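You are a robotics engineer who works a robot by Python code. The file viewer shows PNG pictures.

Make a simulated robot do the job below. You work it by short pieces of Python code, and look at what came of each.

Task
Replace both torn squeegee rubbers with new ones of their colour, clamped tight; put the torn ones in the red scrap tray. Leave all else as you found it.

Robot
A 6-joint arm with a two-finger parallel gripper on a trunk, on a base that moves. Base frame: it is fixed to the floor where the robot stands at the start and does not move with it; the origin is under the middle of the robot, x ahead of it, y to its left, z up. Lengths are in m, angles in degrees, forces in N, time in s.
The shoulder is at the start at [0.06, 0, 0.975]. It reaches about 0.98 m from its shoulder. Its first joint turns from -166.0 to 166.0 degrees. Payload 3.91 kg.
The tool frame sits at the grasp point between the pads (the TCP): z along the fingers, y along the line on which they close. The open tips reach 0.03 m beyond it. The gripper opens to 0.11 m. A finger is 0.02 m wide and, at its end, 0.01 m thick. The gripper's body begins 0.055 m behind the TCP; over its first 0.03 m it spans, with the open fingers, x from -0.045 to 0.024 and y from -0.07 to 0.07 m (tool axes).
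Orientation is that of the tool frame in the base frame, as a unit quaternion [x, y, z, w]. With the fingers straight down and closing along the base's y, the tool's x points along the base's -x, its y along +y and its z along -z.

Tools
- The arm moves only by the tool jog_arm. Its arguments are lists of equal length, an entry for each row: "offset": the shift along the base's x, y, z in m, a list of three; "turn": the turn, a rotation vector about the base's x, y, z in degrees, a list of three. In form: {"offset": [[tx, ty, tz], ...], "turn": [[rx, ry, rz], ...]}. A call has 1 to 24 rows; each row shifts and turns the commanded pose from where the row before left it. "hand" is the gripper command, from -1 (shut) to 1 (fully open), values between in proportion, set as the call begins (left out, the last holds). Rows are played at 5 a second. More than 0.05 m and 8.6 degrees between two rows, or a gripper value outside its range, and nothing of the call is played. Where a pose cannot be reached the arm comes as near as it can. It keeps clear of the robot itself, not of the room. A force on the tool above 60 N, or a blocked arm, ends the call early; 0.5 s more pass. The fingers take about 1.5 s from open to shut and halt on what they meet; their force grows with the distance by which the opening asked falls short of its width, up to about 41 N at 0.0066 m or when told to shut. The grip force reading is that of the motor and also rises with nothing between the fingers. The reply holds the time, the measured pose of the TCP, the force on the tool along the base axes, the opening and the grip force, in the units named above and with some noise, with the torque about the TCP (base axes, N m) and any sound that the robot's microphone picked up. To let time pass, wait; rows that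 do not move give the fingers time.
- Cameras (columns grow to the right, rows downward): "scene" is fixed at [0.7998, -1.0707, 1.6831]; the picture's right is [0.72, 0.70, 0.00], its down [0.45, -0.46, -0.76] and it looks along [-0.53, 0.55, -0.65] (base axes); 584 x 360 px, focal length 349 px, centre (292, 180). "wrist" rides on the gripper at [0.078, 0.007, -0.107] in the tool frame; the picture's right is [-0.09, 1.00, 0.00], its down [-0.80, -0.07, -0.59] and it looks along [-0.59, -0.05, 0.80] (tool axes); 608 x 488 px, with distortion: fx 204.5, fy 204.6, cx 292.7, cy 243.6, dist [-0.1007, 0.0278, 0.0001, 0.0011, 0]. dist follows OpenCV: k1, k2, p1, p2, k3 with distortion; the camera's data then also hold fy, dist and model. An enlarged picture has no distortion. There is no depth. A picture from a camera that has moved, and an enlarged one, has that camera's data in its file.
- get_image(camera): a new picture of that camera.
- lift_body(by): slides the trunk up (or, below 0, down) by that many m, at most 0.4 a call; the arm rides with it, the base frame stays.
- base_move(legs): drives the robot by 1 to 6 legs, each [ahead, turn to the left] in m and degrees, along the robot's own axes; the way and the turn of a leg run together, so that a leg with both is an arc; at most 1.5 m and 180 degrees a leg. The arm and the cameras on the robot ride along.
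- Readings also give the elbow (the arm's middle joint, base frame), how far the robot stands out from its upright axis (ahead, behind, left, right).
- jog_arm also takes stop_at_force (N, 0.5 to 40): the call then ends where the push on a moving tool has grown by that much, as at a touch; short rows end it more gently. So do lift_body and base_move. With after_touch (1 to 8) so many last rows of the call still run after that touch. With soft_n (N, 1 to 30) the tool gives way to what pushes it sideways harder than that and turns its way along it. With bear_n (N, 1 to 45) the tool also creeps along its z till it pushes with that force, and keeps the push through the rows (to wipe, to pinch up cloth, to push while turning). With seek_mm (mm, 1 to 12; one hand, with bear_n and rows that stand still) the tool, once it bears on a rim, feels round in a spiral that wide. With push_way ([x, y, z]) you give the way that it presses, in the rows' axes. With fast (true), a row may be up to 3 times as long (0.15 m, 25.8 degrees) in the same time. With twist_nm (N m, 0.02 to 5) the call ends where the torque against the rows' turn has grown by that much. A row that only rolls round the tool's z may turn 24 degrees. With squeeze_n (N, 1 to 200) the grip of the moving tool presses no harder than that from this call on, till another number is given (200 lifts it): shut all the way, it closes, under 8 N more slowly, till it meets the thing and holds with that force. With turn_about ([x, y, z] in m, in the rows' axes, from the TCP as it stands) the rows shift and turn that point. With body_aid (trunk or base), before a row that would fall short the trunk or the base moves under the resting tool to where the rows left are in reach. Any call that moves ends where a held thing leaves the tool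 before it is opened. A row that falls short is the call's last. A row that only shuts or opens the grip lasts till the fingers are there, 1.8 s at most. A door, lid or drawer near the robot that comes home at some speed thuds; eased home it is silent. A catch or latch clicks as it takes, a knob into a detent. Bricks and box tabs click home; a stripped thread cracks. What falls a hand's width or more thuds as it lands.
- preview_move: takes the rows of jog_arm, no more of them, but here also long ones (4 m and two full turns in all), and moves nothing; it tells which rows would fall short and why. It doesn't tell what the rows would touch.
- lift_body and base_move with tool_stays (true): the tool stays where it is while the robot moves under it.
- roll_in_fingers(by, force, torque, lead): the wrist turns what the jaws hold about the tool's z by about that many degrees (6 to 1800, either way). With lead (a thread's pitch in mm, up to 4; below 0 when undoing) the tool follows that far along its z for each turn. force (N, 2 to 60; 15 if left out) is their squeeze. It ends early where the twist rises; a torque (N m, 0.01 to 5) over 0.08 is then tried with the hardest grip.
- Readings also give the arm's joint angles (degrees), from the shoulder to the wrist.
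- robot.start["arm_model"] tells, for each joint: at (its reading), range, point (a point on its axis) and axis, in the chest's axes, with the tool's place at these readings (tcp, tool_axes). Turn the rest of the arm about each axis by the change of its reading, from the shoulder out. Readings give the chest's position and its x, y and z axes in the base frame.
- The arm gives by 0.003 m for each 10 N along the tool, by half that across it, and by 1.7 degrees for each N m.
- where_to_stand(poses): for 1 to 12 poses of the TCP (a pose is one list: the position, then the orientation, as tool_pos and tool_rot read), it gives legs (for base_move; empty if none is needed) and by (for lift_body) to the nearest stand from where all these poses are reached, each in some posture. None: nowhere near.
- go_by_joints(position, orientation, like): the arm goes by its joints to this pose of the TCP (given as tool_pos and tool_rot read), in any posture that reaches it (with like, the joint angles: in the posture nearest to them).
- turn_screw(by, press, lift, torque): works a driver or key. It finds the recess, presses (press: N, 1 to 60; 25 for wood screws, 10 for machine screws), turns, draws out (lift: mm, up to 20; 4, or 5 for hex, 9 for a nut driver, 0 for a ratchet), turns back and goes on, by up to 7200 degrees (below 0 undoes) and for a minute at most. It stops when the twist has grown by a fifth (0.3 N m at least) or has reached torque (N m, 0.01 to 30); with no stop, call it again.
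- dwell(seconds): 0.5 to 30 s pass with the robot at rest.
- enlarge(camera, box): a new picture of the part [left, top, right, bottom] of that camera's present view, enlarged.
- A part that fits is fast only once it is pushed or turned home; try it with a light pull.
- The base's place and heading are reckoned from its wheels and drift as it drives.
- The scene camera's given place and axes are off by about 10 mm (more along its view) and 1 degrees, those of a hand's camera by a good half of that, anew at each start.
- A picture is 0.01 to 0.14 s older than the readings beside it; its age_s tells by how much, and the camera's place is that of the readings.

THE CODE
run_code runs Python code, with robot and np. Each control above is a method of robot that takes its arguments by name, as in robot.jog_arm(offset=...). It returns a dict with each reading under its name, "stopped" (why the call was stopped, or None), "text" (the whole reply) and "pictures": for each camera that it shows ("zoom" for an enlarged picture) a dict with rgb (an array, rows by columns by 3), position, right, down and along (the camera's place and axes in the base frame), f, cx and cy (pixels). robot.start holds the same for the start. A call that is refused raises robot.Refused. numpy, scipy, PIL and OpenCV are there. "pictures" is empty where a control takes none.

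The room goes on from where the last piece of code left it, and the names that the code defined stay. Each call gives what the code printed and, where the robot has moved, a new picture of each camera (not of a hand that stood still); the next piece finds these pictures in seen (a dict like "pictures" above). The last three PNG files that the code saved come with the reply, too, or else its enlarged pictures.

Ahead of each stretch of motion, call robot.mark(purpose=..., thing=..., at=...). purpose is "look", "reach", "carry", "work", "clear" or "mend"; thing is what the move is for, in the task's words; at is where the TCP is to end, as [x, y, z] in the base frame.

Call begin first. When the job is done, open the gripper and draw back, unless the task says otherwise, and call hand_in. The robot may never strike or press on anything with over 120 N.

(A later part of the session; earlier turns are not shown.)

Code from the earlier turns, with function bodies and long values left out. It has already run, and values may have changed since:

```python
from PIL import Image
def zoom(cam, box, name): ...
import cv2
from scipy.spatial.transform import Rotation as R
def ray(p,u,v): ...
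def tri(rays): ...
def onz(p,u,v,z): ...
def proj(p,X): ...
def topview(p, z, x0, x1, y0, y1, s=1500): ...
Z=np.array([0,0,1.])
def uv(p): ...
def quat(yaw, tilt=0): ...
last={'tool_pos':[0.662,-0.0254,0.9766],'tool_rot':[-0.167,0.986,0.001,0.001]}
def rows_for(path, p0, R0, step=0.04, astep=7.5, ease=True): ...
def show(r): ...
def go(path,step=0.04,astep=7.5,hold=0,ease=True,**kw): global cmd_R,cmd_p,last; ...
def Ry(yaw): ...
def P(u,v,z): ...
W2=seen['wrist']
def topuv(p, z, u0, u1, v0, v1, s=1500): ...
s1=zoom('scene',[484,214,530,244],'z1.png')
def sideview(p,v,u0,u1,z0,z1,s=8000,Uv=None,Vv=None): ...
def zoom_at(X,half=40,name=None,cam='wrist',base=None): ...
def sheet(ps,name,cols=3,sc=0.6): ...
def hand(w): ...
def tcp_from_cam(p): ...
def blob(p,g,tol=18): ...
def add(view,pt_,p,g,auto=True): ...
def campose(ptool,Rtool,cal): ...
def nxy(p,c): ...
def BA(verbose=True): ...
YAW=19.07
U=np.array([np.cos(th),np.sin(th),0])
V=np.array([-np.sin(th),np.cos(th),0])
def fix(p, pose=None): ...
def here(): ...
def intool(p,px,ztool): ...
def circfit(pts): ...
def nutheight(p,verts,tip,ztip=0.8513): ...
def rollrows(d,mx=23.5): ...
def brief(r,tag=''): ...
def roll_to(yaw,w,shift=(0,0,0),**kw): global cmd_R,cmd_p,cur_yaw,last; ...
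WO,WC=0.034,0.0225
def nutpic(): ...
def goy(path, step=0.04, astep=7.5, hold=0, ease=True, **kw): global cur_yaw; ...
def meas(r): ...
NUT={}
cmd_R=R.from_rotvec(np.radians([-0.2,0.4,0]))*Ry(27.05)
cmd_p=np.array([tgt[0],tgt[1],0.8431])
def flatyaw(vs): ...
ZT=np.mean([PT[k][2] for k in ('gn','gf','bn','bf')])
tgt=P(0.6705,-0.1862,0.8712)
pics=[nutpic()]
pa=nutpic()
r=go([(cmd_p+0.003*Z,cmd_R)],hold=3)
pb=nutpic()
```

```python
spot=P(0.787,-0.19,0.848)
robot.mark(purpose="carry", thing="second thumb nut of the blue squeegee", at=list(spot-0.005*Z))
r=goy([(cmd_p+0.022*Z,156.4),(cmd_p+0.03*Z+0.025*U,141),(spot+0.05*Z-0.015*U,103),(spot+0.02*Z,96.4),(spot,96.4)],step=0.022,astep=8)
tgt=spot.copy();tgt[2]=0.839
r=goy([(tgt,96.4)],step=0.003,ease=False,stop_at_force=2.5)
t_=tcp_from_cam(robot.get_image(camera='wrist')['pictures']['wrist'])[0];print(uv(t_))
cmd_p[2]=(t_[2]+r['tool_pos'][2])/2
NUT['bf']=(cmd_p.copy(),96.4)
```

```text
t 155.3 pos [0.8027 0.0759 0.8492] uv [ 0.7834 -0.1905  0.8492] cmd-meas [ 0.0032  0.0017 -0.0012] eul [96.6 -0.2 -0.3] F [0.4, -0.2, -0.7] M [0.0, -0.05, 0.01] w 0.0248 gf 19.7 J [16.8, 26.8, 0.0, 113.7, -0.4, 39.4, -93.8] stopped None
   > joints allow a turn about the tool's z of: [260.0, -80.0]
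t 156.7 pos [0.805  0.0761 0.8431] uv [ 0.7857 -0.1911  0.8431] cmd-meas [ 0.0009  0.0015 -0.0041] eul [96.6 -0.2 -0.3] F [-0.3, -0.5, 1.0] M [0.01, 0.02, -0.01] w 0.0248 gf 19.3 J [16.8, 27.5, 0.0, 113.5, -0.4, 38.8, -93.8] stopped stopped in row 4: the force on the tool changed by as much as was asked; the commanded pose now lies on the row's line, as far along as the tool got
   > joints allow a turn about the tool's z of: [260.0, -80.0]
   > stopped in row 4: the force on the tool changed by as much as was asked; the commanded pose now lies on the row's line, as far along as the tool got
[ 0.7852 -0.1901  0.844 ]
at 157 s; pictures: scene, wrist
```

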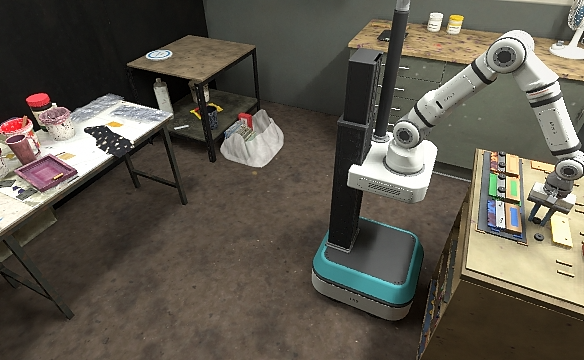

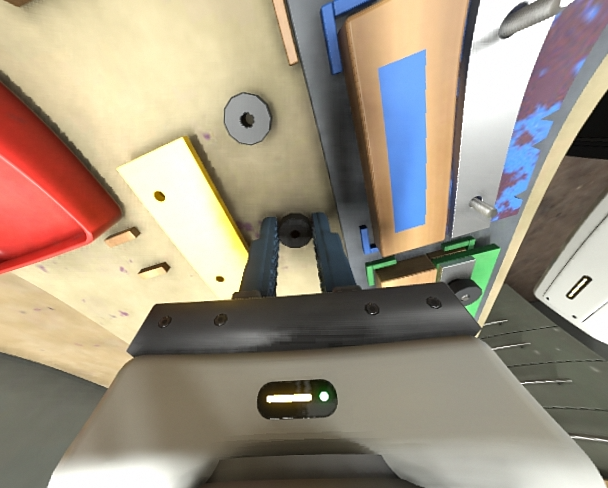

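```python
def Rt_(yaw,theta): return R.from_rotvec(-np.radians(theta)*V)*Ry(yaw)
def tipc(): return cmd_p+cmd_R.apply([0,0,0.03])
def pose(tip,yaw,theta):
    r_=Rt_(yaw,theta);return (np.array(tip)-r_.apply([0,0,0.03]),r_)
robot.mark(purpose="clear", thing="second thumb nut of the blue squeegee", at=list(cmd_p+0.04*Z))
r=robot.jog_arm(offset=[[0,0,0]],turn=[[0,0,0]],hand=hand(0.034))
YB=YAW+90
hov=P(0.670,-0.2265,0.850)
robot.mark(purpose="reach", thing="clamp bar of the blue squeegee", at=list(pose(hov-0.012*Z,YB,10)[0]))
r=go([(cmd_p+0.03*Z,cmd_R),pose(P(0.76,-0.205,0.868),100,2),pose(hov+0.015*Z+0.01*U,YB,10),pose(hov,YB,10)],step=0.025)
cur_yaw=YB
W8=robot.get_image(camera='wrist')['pictures']['wrist']
g1=zoom('wrist',[215,90,395,300],'z1.png')
g2=zoom('scene',[478,195,534,235],'z2.png')
```

```text
t 159.5 pos [0.7007 0.0024 0.8788] uv [ 0.663  -0.2267  0.8788] cmd-meas [0.0016 0.0007 0.0007] eul [109.2  -9.6   3.4] F [-0.1, -0.8, -0.2] M [0.02, -0.02, -0.02] w 0.0338 gf 0.1 J [30.1, 9.9, 0.0, 135.1, 11.2, 26.6, -129.4] stopped None
   > joints allow a turn about the tool's z of: [300.0, -40.0]
at 160 s; pictures: scene, wrist, z1.png, z2.png
```

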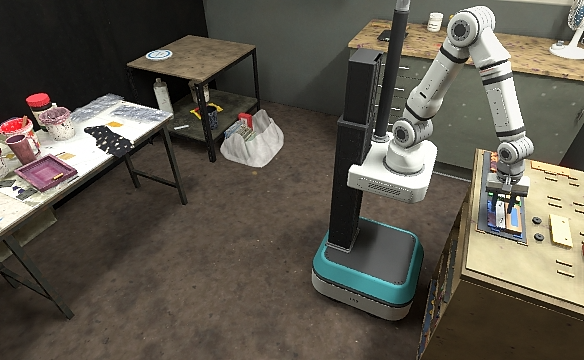

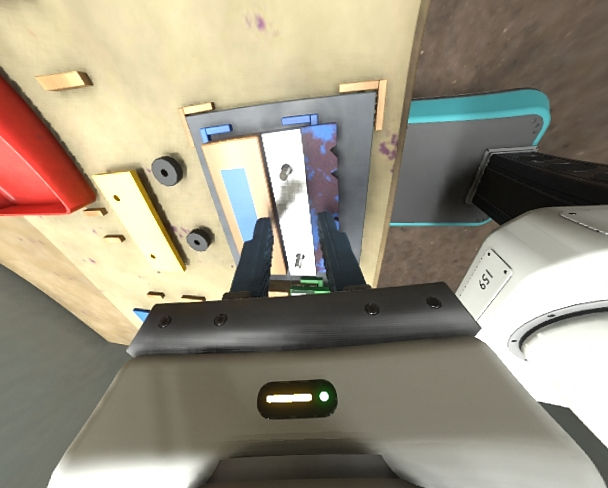

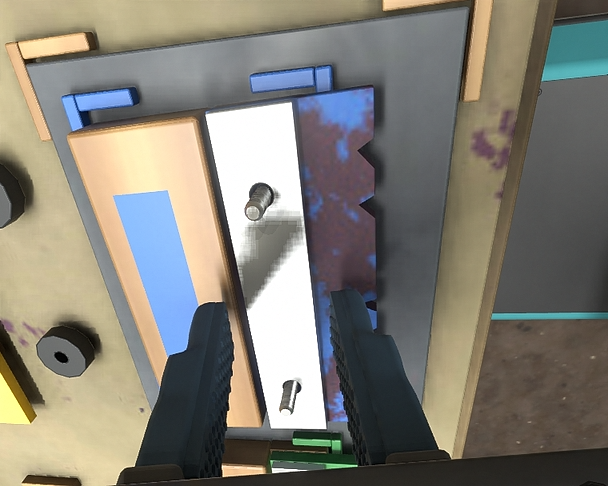

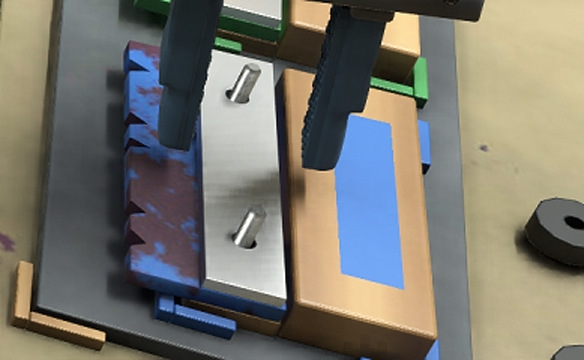

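```python
ZB=0.8384
def est_pose(r=None):
    # mean of commanded and both measured poses
    w_=robot.get_image(camera='wrist')['pictures']['wrist']
    t,Rm=tcp_from_cam(w_);r=r or last
    return (t+np.array(r['tool_pos']))/2,Rm
g3=zoom('wrist',[245,115,345,195],'z1.png')
g4=zoom('wrist',[255,215,345,287],'z2.png')
q=fix(g1,(cmd_p,tcp_from_cam(W8)[1]))
for n,px,z in [('bar back near',(205,113),ZB),('bar front near',(294,102),ZB),('bar back far',(272,428),ZB),('bar front far',(326,428),ZB),('stud n',(252,213),ZT),('stud f',(285,410),ZT),('rub front',(374,90),ZB-0.005),('handle front',(197,118),ZB)]:
    print(n,uv(onz(q,*px,z)))
print(uv(tipc()),uv(est_pose()[0]),uv(cmd_p))
```

```text
bar back near [ 0.6877 -0.2913  0.8384]
bar front near [ 0.6611 -0.2919  0.8384]
bar back far [ 0.6822 -0.161   0.8384]
bar front far [ 0.6571 -0.1625  0.8384]
stud n [ 0.6738 -0.2662  0.8534]
stud f [ 0.6714 -0.187   0.8534]
rub front [ 0.639  -0.2923  0.8334]
handle front [ 0.6904 -0.2902  0.8384]
[ 0.67   -0.2265  0.85  ] [ 0.6632 -0.2268  0.8791] [ 0.6648 -0.2265  0.8795]
at 160 s; pictures: z1.png, z2.png
```

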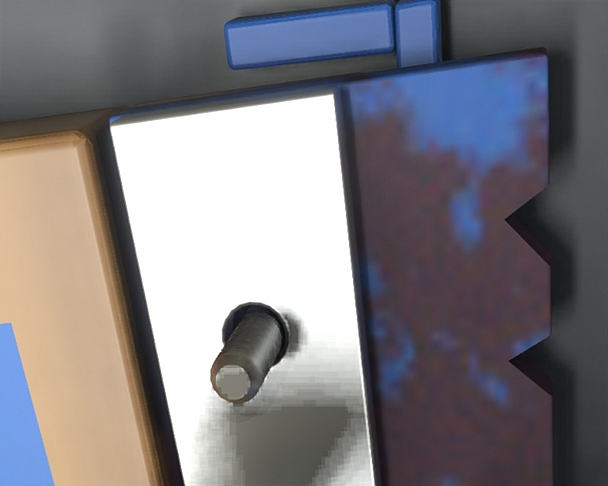

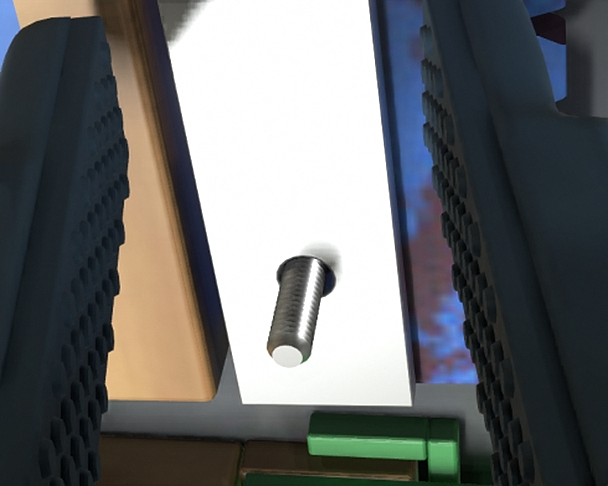

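```python
def Rt_(yaw,theta): return Ry(yaw)*R.from_rotvec([np.radians(theta),0,0])
print(Rt_(YB,10).as_quat(),cmd_R.as_quat())
YB1=YB+2.0
c=P(0.672,-0.2268,0.8405)
r=go([pose(c,YB1,10)],step=0.006)
robot.mark(purpose="work", thing="clamp bar of the blue squeegee", at=list(pose(c-0.006*Z,YB1,10)[0]))
def sync_z(r):
    global cmd_p
    if r['stopped']:
        p,_=est_pose(r);cmd_p=np.array([cmd_p[0],cmd_p[1],p[2]])
r=go([pose(c-0.008*Z,YB1,10)],step=0.001,ease=False,stop_at_force=6)
sync_z(r);print(uv(tipc()))
g1=zoom('wrist',[235,110,375,290],'z1.png')
g2=zoom('scene',[484,208,524,238],'z2.png')
```

```text
[-0.8114  0.578  -0.0506  0.071 ] [-0.8114  0.578  -0.0506  0.071 ]
t 160.6 pos [0.7027 0.0036 0.8688] uv [ 0.6653 -0.2262  0.8688] cmd-meas [ 0.0017 -0.0003  0.0012] eul [111.2  -9.3   3.6] F [-0.9, 0.6, -0.3] M [0.0, 0.01, 0.02] w 0.0338 gf 0.1 J [30.2, 11.6, 0.0, 135.0, 12.3, 25.5, -132.6] stopped None
   > joints allow a turn about the tool's z of: [300.0, -40.0]
t 162.8 pos [0.7027 0.0027 0.8658] uv [ 0.665  -0.227   0.8658] cmd-meas [ 0.0017  0.0006 -0.0038] eul [111.2  -9.2   3.6] F [0.5, 0.4, 2.8] M [-0.02, 0.0, 0.01] w 0.0337 gf 0.1 J [30.2, 11.9, 0.0, 135.1, 12.5, 25.0, -132.7] stopped stopped in row 8: the force on the tool changed by as much as was asked; the commanded pose now lies on the row's line, as far along as the tool got
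   > joints allow a turn about the tool's z of: [300.0, -40.0]
   > stopped in row 8: the force on the tool changed by as much as was asked; the commanded pose now lies on the row's line, as far along as the tool got
[ 0.672  -0.2268  0.8364]
at 163 s; pictures: scene, wrist, z1.png, z2.png
```

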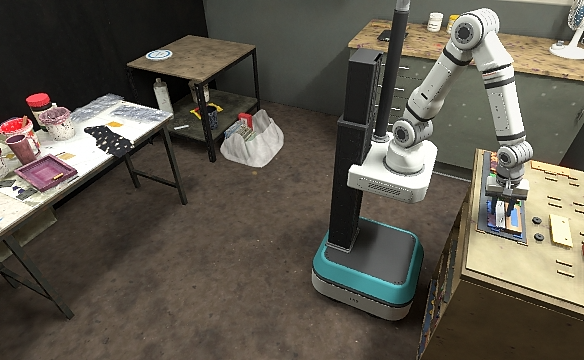

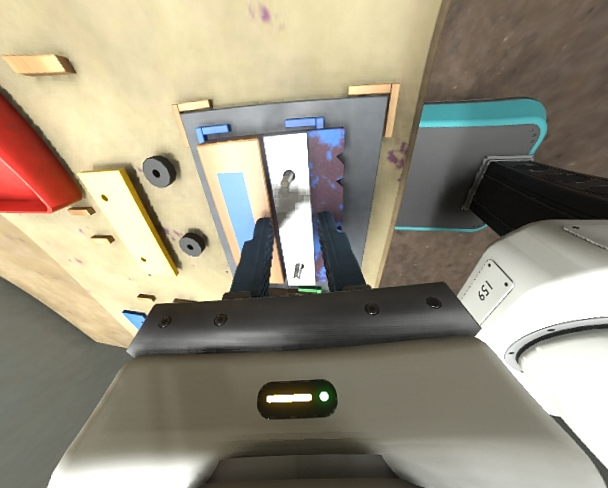

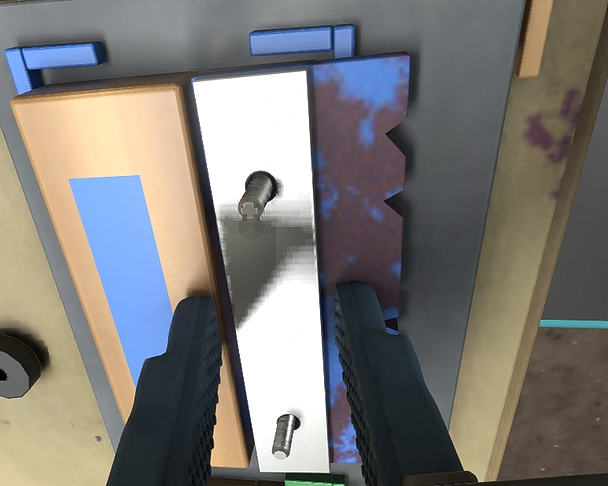

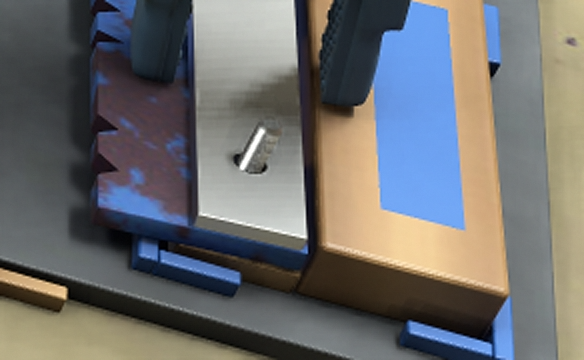

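```python
def prof(vplane=-0.2928,name='z1.png',box=[484,214,530,244]):
    s=zoom('scene',box,'tmp.png');import os;os.remove('tmp.png')
    Image.fromarray(sideview(s,vplane,0.645,0.775,0.80,0.875)).save(name);return s
print(uv(onz(s1,229,52,0.8555)))
s4=prof(uv(onz(s1,229,52,0.8555))[1]-0.025)
```

```text
[ 0.69   -0.2723  0.8555]
at 163 s; pictures: z1.png
```

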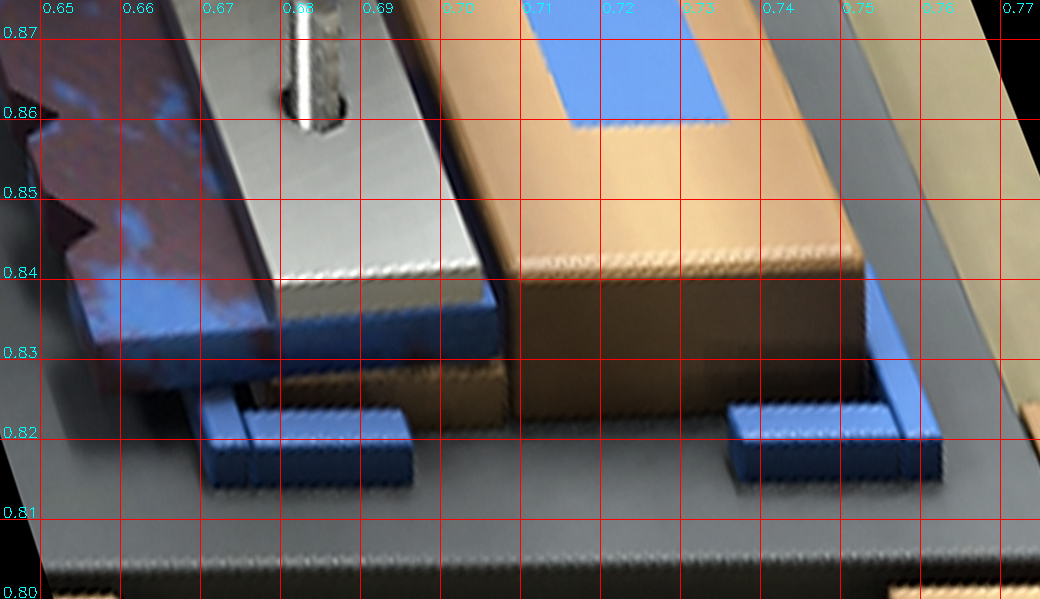

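```python
r=go([(cmd_p-0.0015*Z,cmd_R)],hold=3)
VP=uv(onz(s1,229,52,0.8555))[1]-0.025
s4=prof(VP)
g2=zoom('scene',[488,204,518,226],'z2.png')
g3=zoom('wrist',[245,185,345,265],'z3.png')
```

```text
t 163.6 pos [0.703  0.002  0.8656] uv [ 0.6651 -0.2278  0.8656] cmd-meas [ 0.0014  0.0013 -0.0011] eul [111.1  -9.2   3.6] F [-0.2, 0.8, 5.4] M [-0.06, 0.13, -0.05] w 0.0337 gf 0.1 J [30.2, 12.1, 0.0, 135.1, 12.3, 25.0, -132.6] stopped None
   > mean force: [-0.37, 0.18, 4.93]
   > joints allow a turn about the tool's z of: [300.0, -40.0]
at 164 s; pictures: scene, wrist, z1.png, z2.png, z3.png
```

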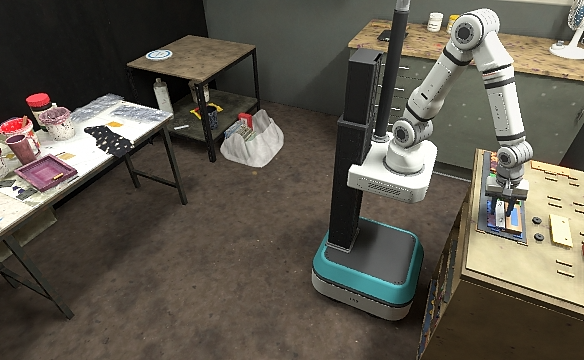

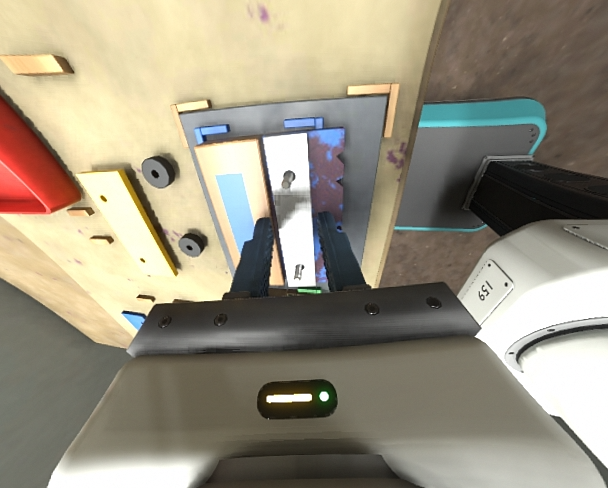

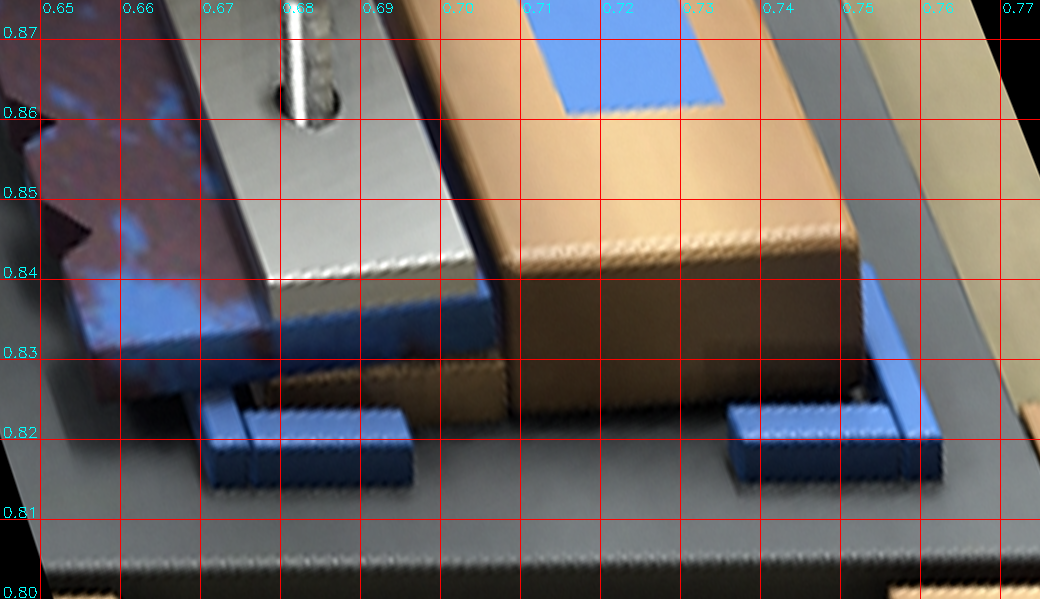

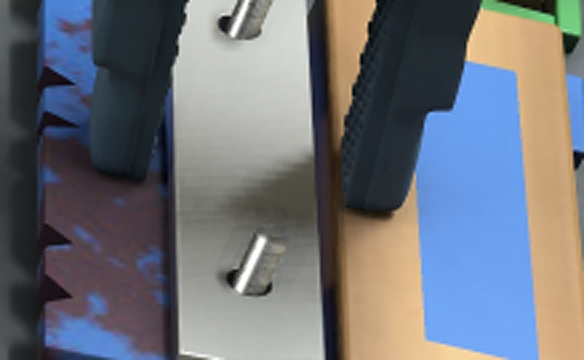

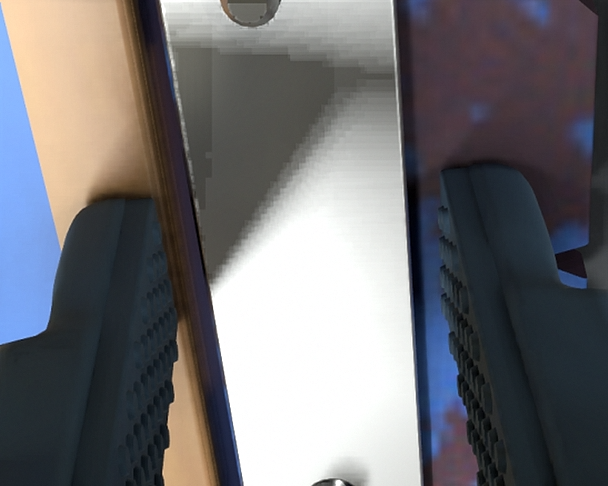

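```python
r=go([(cmd_p-0.0015*Z,cmd_R)],hold=3)
s4=prof(VP)
g2=zoom('scene',[488,204,518,226],'z2.png')
g3=zoom('wrist',[245,185,345,265],'z3.png')
```

```text
t 164.5 pos [0.7031 0.0022 0.8655] uv [ 0.6652 -0.2276  0.8655] cmd-meas [ 0.0013  0.0011 -0.0025] eul [111.1  -9.1   3.5] F [-0.9, -1.2, 6.1] M [-0.08, 0.14, -0.04] w 0.0338 gf 0.5 J [30.1, 12.1, 0.0, 135.0, 12.1, 25.0, -132.3] stopped None
   > mean force: [-1.12, -1.24, 6.38]
   > joints allow a turn about the tool's z of: [300.0, -40.0]
at 165 s; pictures: scene, wrist, z1.png, z2.png, z3.png
```

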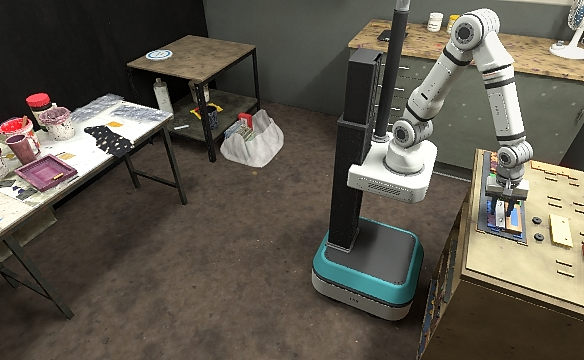

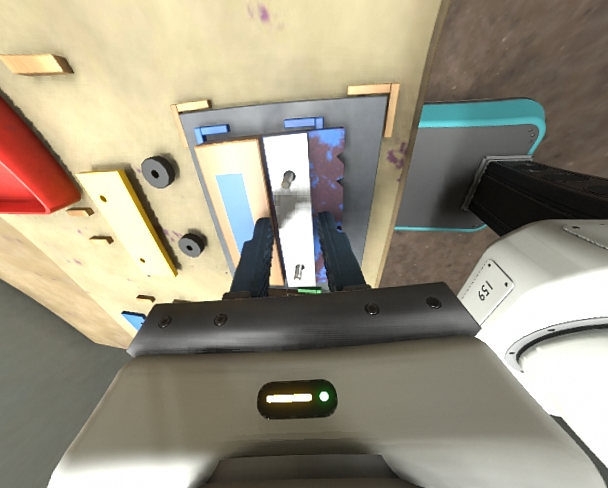

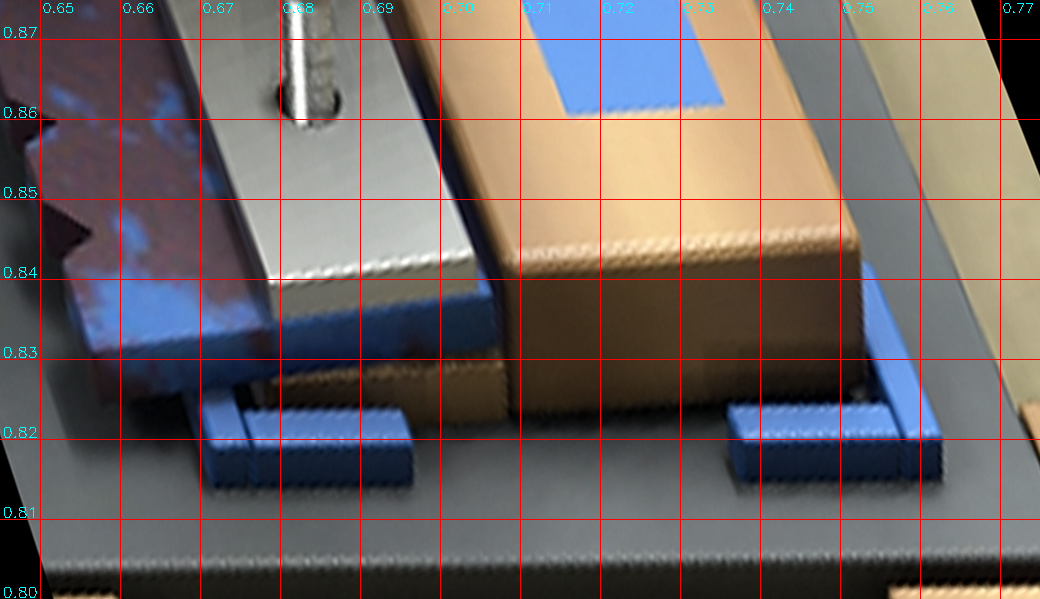

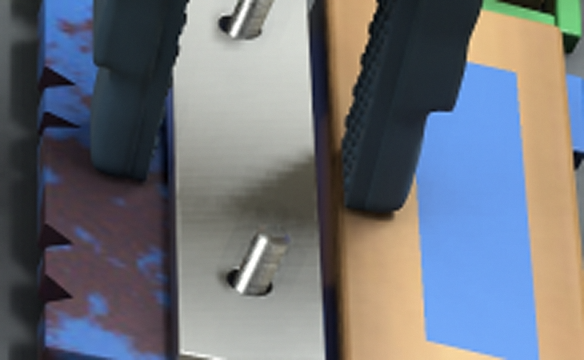

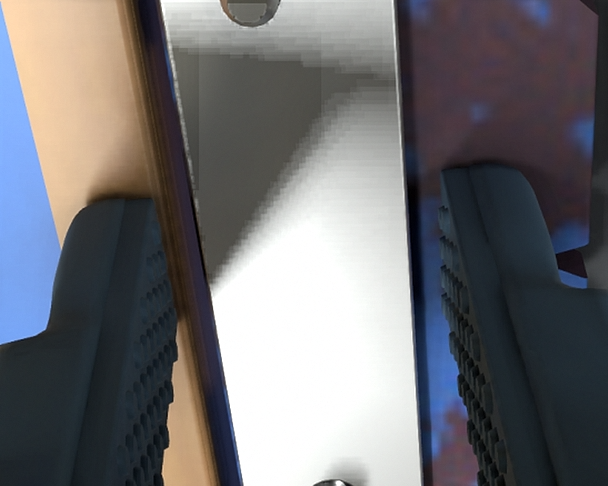

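```python
robot.mark(purpose="reach", thing="clamp bar of the blue squeegee", at=list(cmd_p))
r=robot.jog_arm(offset=[[0,0,0]]*4,turn=[[0,0,0]]*4,hand=-1,squeeze_n=12);last=r;show(r)
s4=prof(VP)
g2=zoom('scene',[488,204,518,226],'z2.png')
g3=zoom('wrist',[245,185,345,265],'z3.png')
```

```text
t 166.3 pos [0.7032 0.0035 0.8658] uv [ 0.6658 -0.2264  0.8658] cmd-meas [ 0.0012 -0.0002 -0.0028] eul [111.2  -9.2   3.5] F [1.0, 0.2, 6.1] M [-0.04, 0.05, 0.01] w 0.0257 gf 7.7 J [30.0, 12.2, 0.0, 135.1, 12.0, 24.8, -132.1] stopped None
   > mean force: [-0.32, -0.27, 6.51]
   > joints allow a turn about the tool's z of: [300.0, -40.0]
at 166 s; pictures: scene, wrist, z1.png, z2.png, z3.png
```

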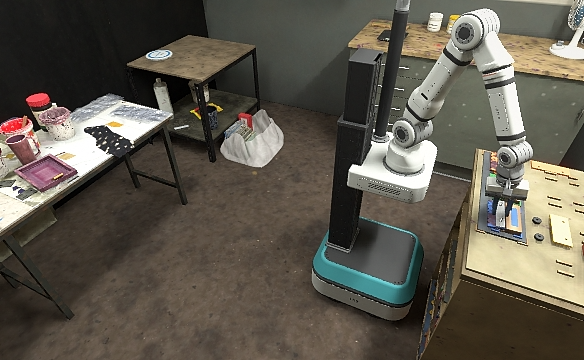

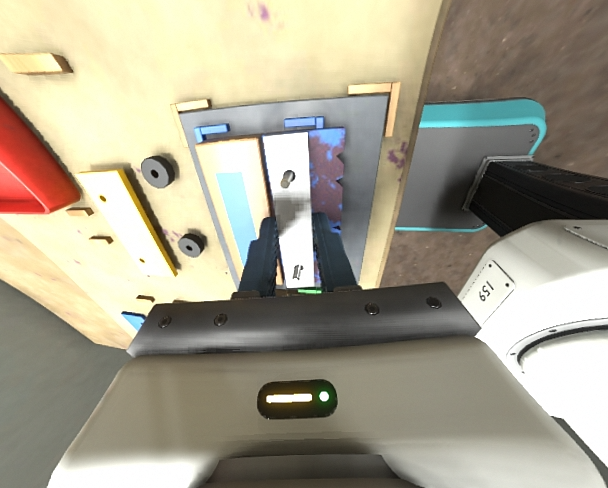

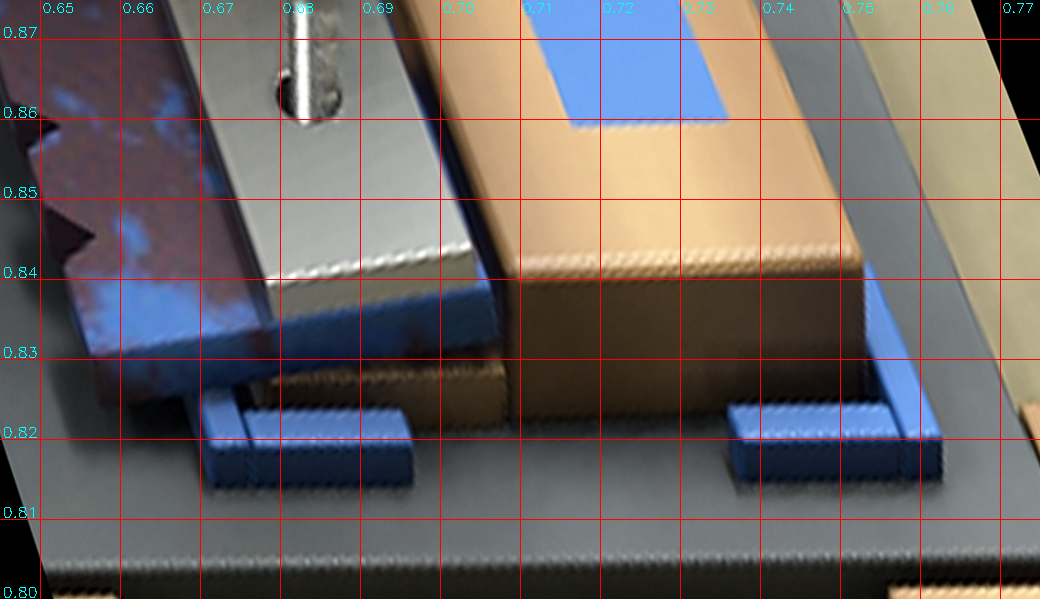

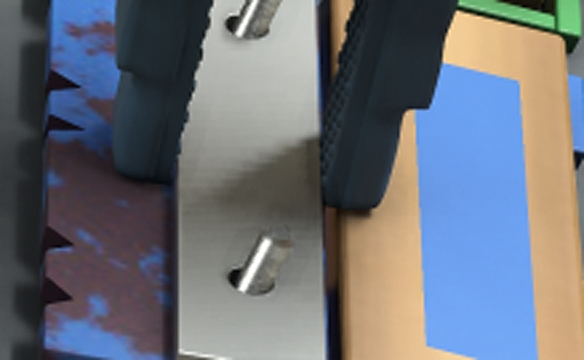

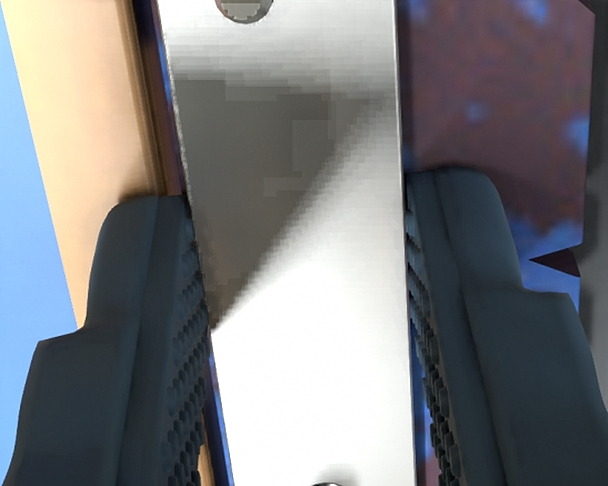

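```python
t0=P(0.672,-0.2268,0.8358)
robot.mark(purpose="carry", thing="clamp bar of the blue squeegee", at=list(P(0.845,-0.365,0.848)))
r=go([pose(t0+0.002*Z,YB1,9),pose(t0+0.007*Z-0.0003*U,YB1,1),pose(t0+0.012*Z-0.0003*U,YB1,0),pose(t0+0.03*Z-0.0003*U,YB1,0)],step=0.005,astep=3,hold=2)
g1=zoom('wrist',[235,110,375,290],'z1.png')
g2=zoom('scene',[478,195,534,235],'z2.png')
def grid(p,z,u0,u1,v0,v1,s,name,st=0.05):
    im=topuv(p,z,u0,u1,v0,v1,s).copy()
    for u in np.arange(np.ceil(u0/st)*st,u1,st):
        y=int((u1-u)*s);cv2.line(im,(0,y),(im.shape[1],y),(0,0,255),1);cv2.putText(im,'%.2f'%u,(2,y-2),0,0.45,(0,255,255),1)
    for v in np.arange(np.ceil(v0/st)*st,v1,st):
        x=int((v1-v)*s);cv2.line(im,(x,0),(x,im.shape[0]),(0,0,255),1);cv2.putText(im,'%.2f'%v,(x+2,12),0,0.45,(0,255,255),1)
    Image.fromarray(im).save(name)
grid(fix(W2),0.818,0.6,1.12,-0.5,0.22,1600,'z3.png')
```

```text
t 168.8 pos [0.7078 0.0031 0.8956] uv [ 0.67   -0.2283  0.8956] cmd-meas [0.0011 0.002  0.0002] eul [110.9  -0.1   0.1] F [-0.5, 0.6, -0.7] M [0.04, -0.01, 0.02] w 0.0256 gf 7.5 J [27.1, 11.8, 0.0, 127.8, 0.1, 40.2, -118.7] stopped None
   > mean force: [-0.12, -0.42, -0.18]
   > joints allow a turn about the tool's z of: [290.0, -50.0]
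at 169 s; pictures: scene, wrist, z1.png, z2.png, z3.png
```

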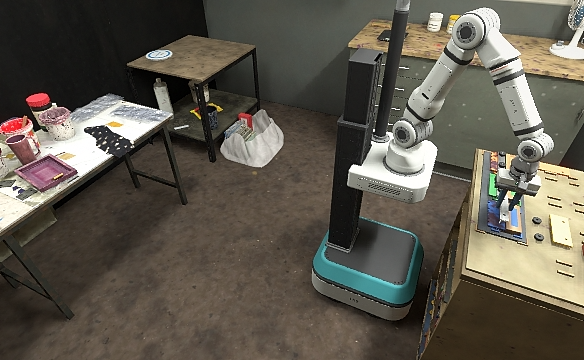

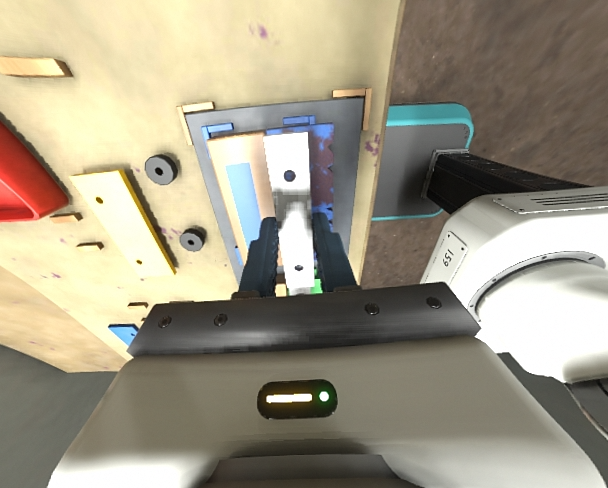

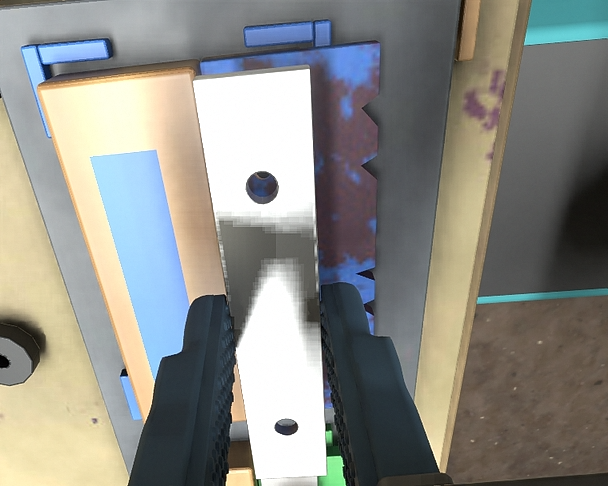

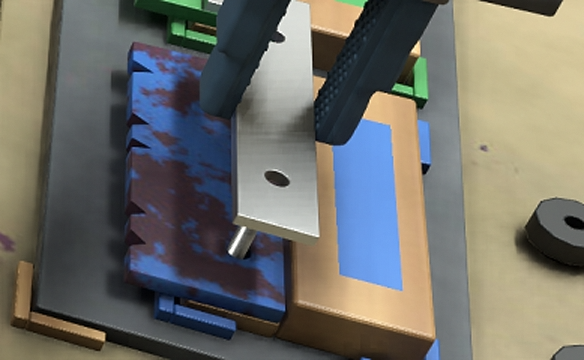

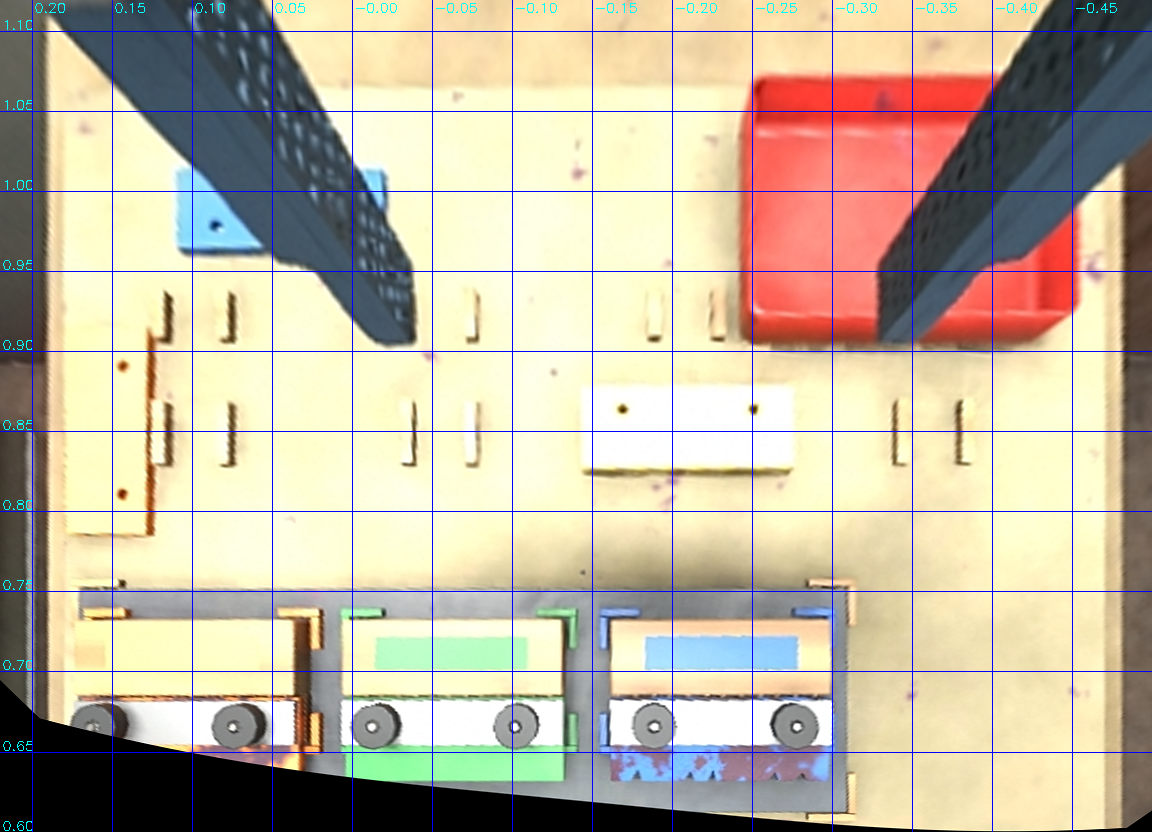

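```python
cur_yaw=YB1
spot=P(0.849,-0.363,0.854)
r=goy([(cmd_p+0.004*Z+0.02*U-0.02*V,YB1),(spot+0.035*Z-0.02*U+0.015*V,YB),(spot+0.012*Z,YB),(spot,YB)],step=0.025)
tgt=spot.copy();tgt[2]=0.845
r=goy([(tgt,YB)],step=0.002,ease=False,stop_at_force=2.5);sync_z(r);print(uv(cmd_p))
BAR={'b':(cmd_p.copy(),YB)}
g1=zoom('wrist',[235,110,375,290],'z1.png')
g2=zoom('scene',[545,245,584,290],'z2.png')
```

```text
t 171.5 pos [ 0.9205 -0.0678  0.8538] uv [ 0.8478 -0.3648  0.8538] cmd-meas [0.0005 0.0021 0.0002] eul [109.2   0.2  -0.1] F [-0.8, 0.0, -0.9] M [0.04, -0.03, -0.01] w 0.0256 gf 7.6 J [30.9, 41.1, 0.0, 86.0, -0.1, 53.1, -120.7] stopped None
   > joints allow a turn about the tool's z of: [290.0, -50.0]
t 172.9 pos [ 0.9201 -0.0662  0.85  ] uv [ 0.848  -0.3632  0.85  ] cmd-meas [ 0.0009  0.0005 -0.005 ] eul [109.2   0.1  -0.2] F [0.1, -0.4, 0.1] M [0.02, -0.04, -0.01] w 0.0256 gf 7.3 J [30.8, 41.4, 0.0, 86.3, -0.1, 52.4, -120.7] stopped stopped in row 4: the force on the tool changed by as much as was asked; the commanded pose now lies on the row's line, as far along as the tool got
   > joints allow a turn about the tool's z of: [290.0, -50.0]
   > stopped in row 4: the force on the tool changed by as much as was asked; the commanded pose now lies on the row's line, as far along as the tool got
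[ 0.849  -0.363   0.8494]
at 173 s; pictures: scene, wrist, z1.png, z2.png
```

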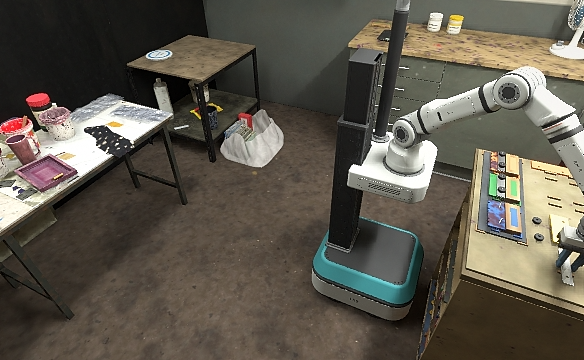

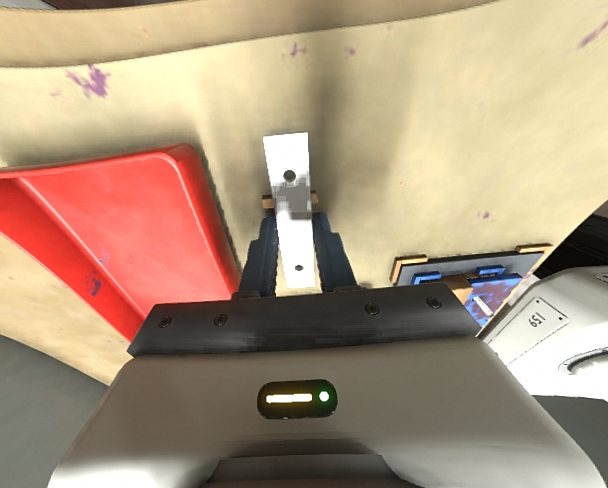

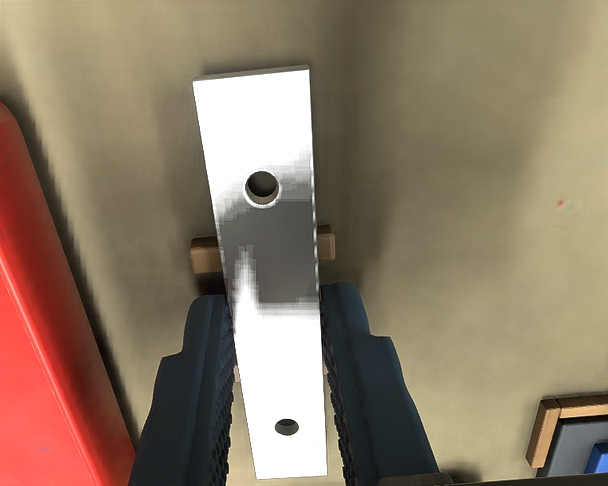

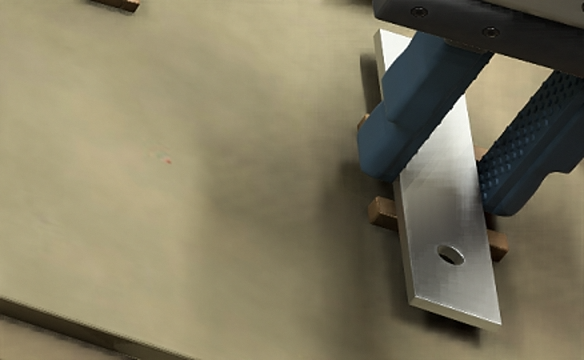

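```python
BARPIC={'b':g1}
robot.mark(purpose="clear", thing="clamp bar of the blue squeegee", at=list(cmd_p+0.04*Z))
r=robot.jog_arm(offset=[[0,0,0]],turn=[[0,0,0]],hand=hand(0.036),squeeze_n=200)
TH=15;WR=0.056;ZJ=0.8264
def fc_pose(u,v,z,yaw,th=None,w_=None):
    th=TH if th is None else th;w_=WR if w_ is None else w_
    r_=Rt_(yaw,th);tip=P(u,v,z)-r_.apply([0,w_/2,0])
    return pose(tip,yaw,th)
print(uv(Rt_(YB,15).apply([0,1,0])))
hv=fc_pose(0.672-0.039,-0.2268,ZJ+0.014,YB+1)
robot.mark(purpose="reach", thing="torn blue rubber", at=list(hv[0]-0.01*Z))
r=go([(cmd_p+0.025*Z,cmd_R)],step=0.02)
r=go([(cmd_p+0.025*Z-0.03*U+0.02*V,cmd_R),(hv[0]+0.022*Z+0.01*U-0.008*V,hv[1]),hv],step=0.03,hand=hand(WR))
W9=robot.get_image(camera='wrist')['pictures']['wrist']
g1=zoom('wrist',[215,100,385,290],'z1.png')
s4=prof(VP,'z2.png')
```

```text
[-0.9659  0.     -0.2588]
t 174.5 pos [ 0.9203 -0.0655  0.8741] uv [ 0.8484 -0.3626  0.8741] cmd-meas [ 0.0007 -0.0002  0.0003] eul [109.2   0.1  -0.2] F [0.2, -0.4, 0.0] M [-0.01, -0.03, 0.0] w 0.0354 gf 0.0 J [30.8, 39.5, 0.0, 85.3, -0.1, 55.2, -120.7] stopped None
   > joints allow a turn about the tool's z of: [290.0, -50.0]
t 177.0 pos [ 0.6889 -0.001   0.8782] uv [ 0.6508 -0.226   0.8782] cmd-meas [ 0.0016  0.0001 -0.0016] eul [110.6 -14.3   5.1] F [-0.6, -0.8, -0.1] M [0.01, 0.01, -0.02] w 0.0553 gf 0.1 J [32.9, 7.7, 0.0, 139.4, 22.4, 21.8, -143.6] stopped None
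   > joints allow a turn about the tool's z of: [310.0, -30.0]
at 177 s; pictures: scene, wrist, z1.png, z2.png
```

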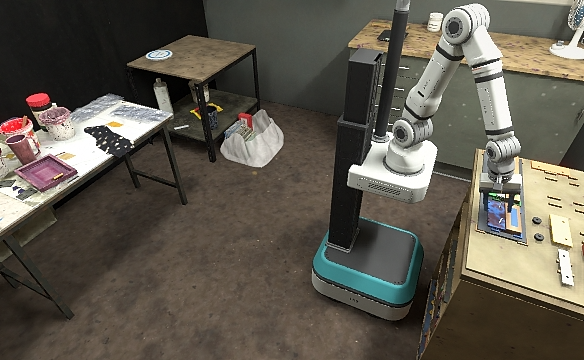

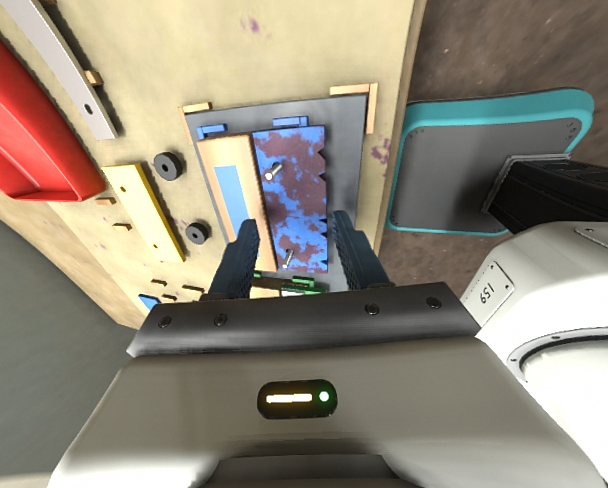

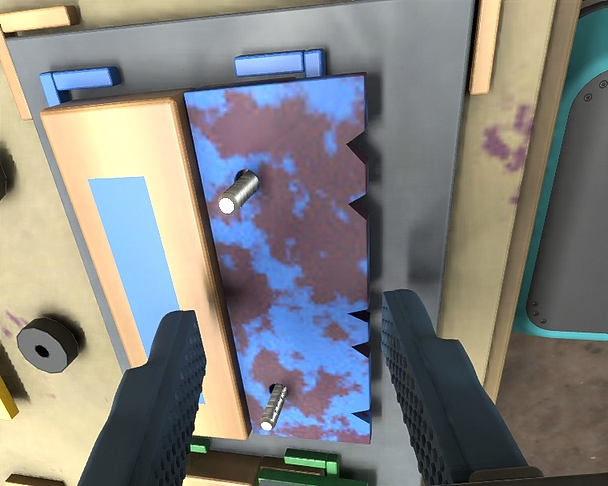

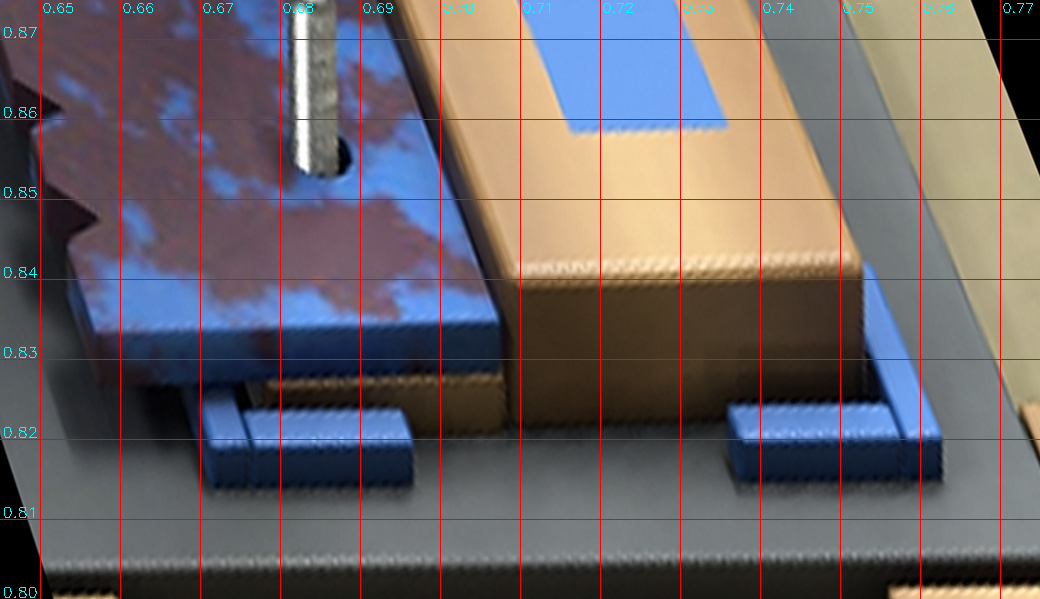

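```python
q=fix(g1,(cmd_p,tcp_from_cam(W9)[1]))
for n,px,z in [('rub back near',(185,93),ZJ+.007),('rub front near',(364,76),ZJ+.007),('rub front far',(370,443),ZJ+.007),('rub back far',(252,435),ZJ+.007),('stud n',(227,206),ZT),('stud f',(265,425),ZT),('handle back near',(41,113),ZB),('nest back inner',(57,100),0.8244),('nest front',(325,52),0.8244),('nest side',(236,62),0.8244)]:
    print(n,uv(onz(q,*px,z)))
print(uv(est_pose()[0]),uv(cmd_p))
```

```text
rub back near [ 0.6881 -0.2916  0.8334]
rub front near [ 0.6391 -0.2927  0.8334]
rub front far [ 0.6359 -0.1655  0.8334]
rub back far [ 0.686  -0.1622  0.8334]
stud n [ 0.6726 -0.2671  0.8534]
stud f [ 0.6712 -0.1885  0.8534]
handle back near [ 0.7323 -0.2895  0.8384]
nest back inner [ 0.7361 -0.2909  0.8244]
nest front [ 0.6504 -0.2978  0.8244]
nest side [ 0.6754 -0.2972  0.8244]
[ 0.6502 -0.2266  0.8788] [ 0.6523 -0.2265  0.8766]
at 177 s; pictures: none, as the robot has not moved
```

```python
cmd_p=cmd_p+0.0015*Z
WR=0.0535;YR=YB+1.2
r=go([fc_pose(0.6345,-0.2272,ZJ+0.008,YR),fc_pose(0.6372,-0.2272,ZJ+0.0048,YR)],step=0.004,hand=hand(0.054),hold=2)
def look3():
    global g3,g2,s4
    s4=prof(VP)
    g2=zoom('scene',[486,204,518,228],'z2.png')
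    g3=zoom('wrist',[230,175,360,279],'z3.png')
look3();print(uv(est_pose()[0]),uv(cmd_p))
```

```text
t 178.5 pos [ 0.6923 -0.0015  0.8671] uv [ 0.6538 -0.2276  0.8671] cmd-meas [0.0011 0.0012 0.    ] eul [110.6 -14.3   5.1] F [0.0, -0.5, 0.2] M [0.02, -0.02, 0.02] w 0.0537 gf 0.4 J [32.6, 9.7, 0.0, 139.3, 24.3, 19.9, -145.3] stopped None
   > mean force: [-0.37, 0.17, 0.0]
   > joints allow a turn about the tool's z of: [320.0, -20.0]
[ 0.6539 -0.2267  0.8675] [ 0.6553 -0.2268  0.8671]
at 179 s; pictures: scene, wrist, z1.png, z2.png, z3.png
```

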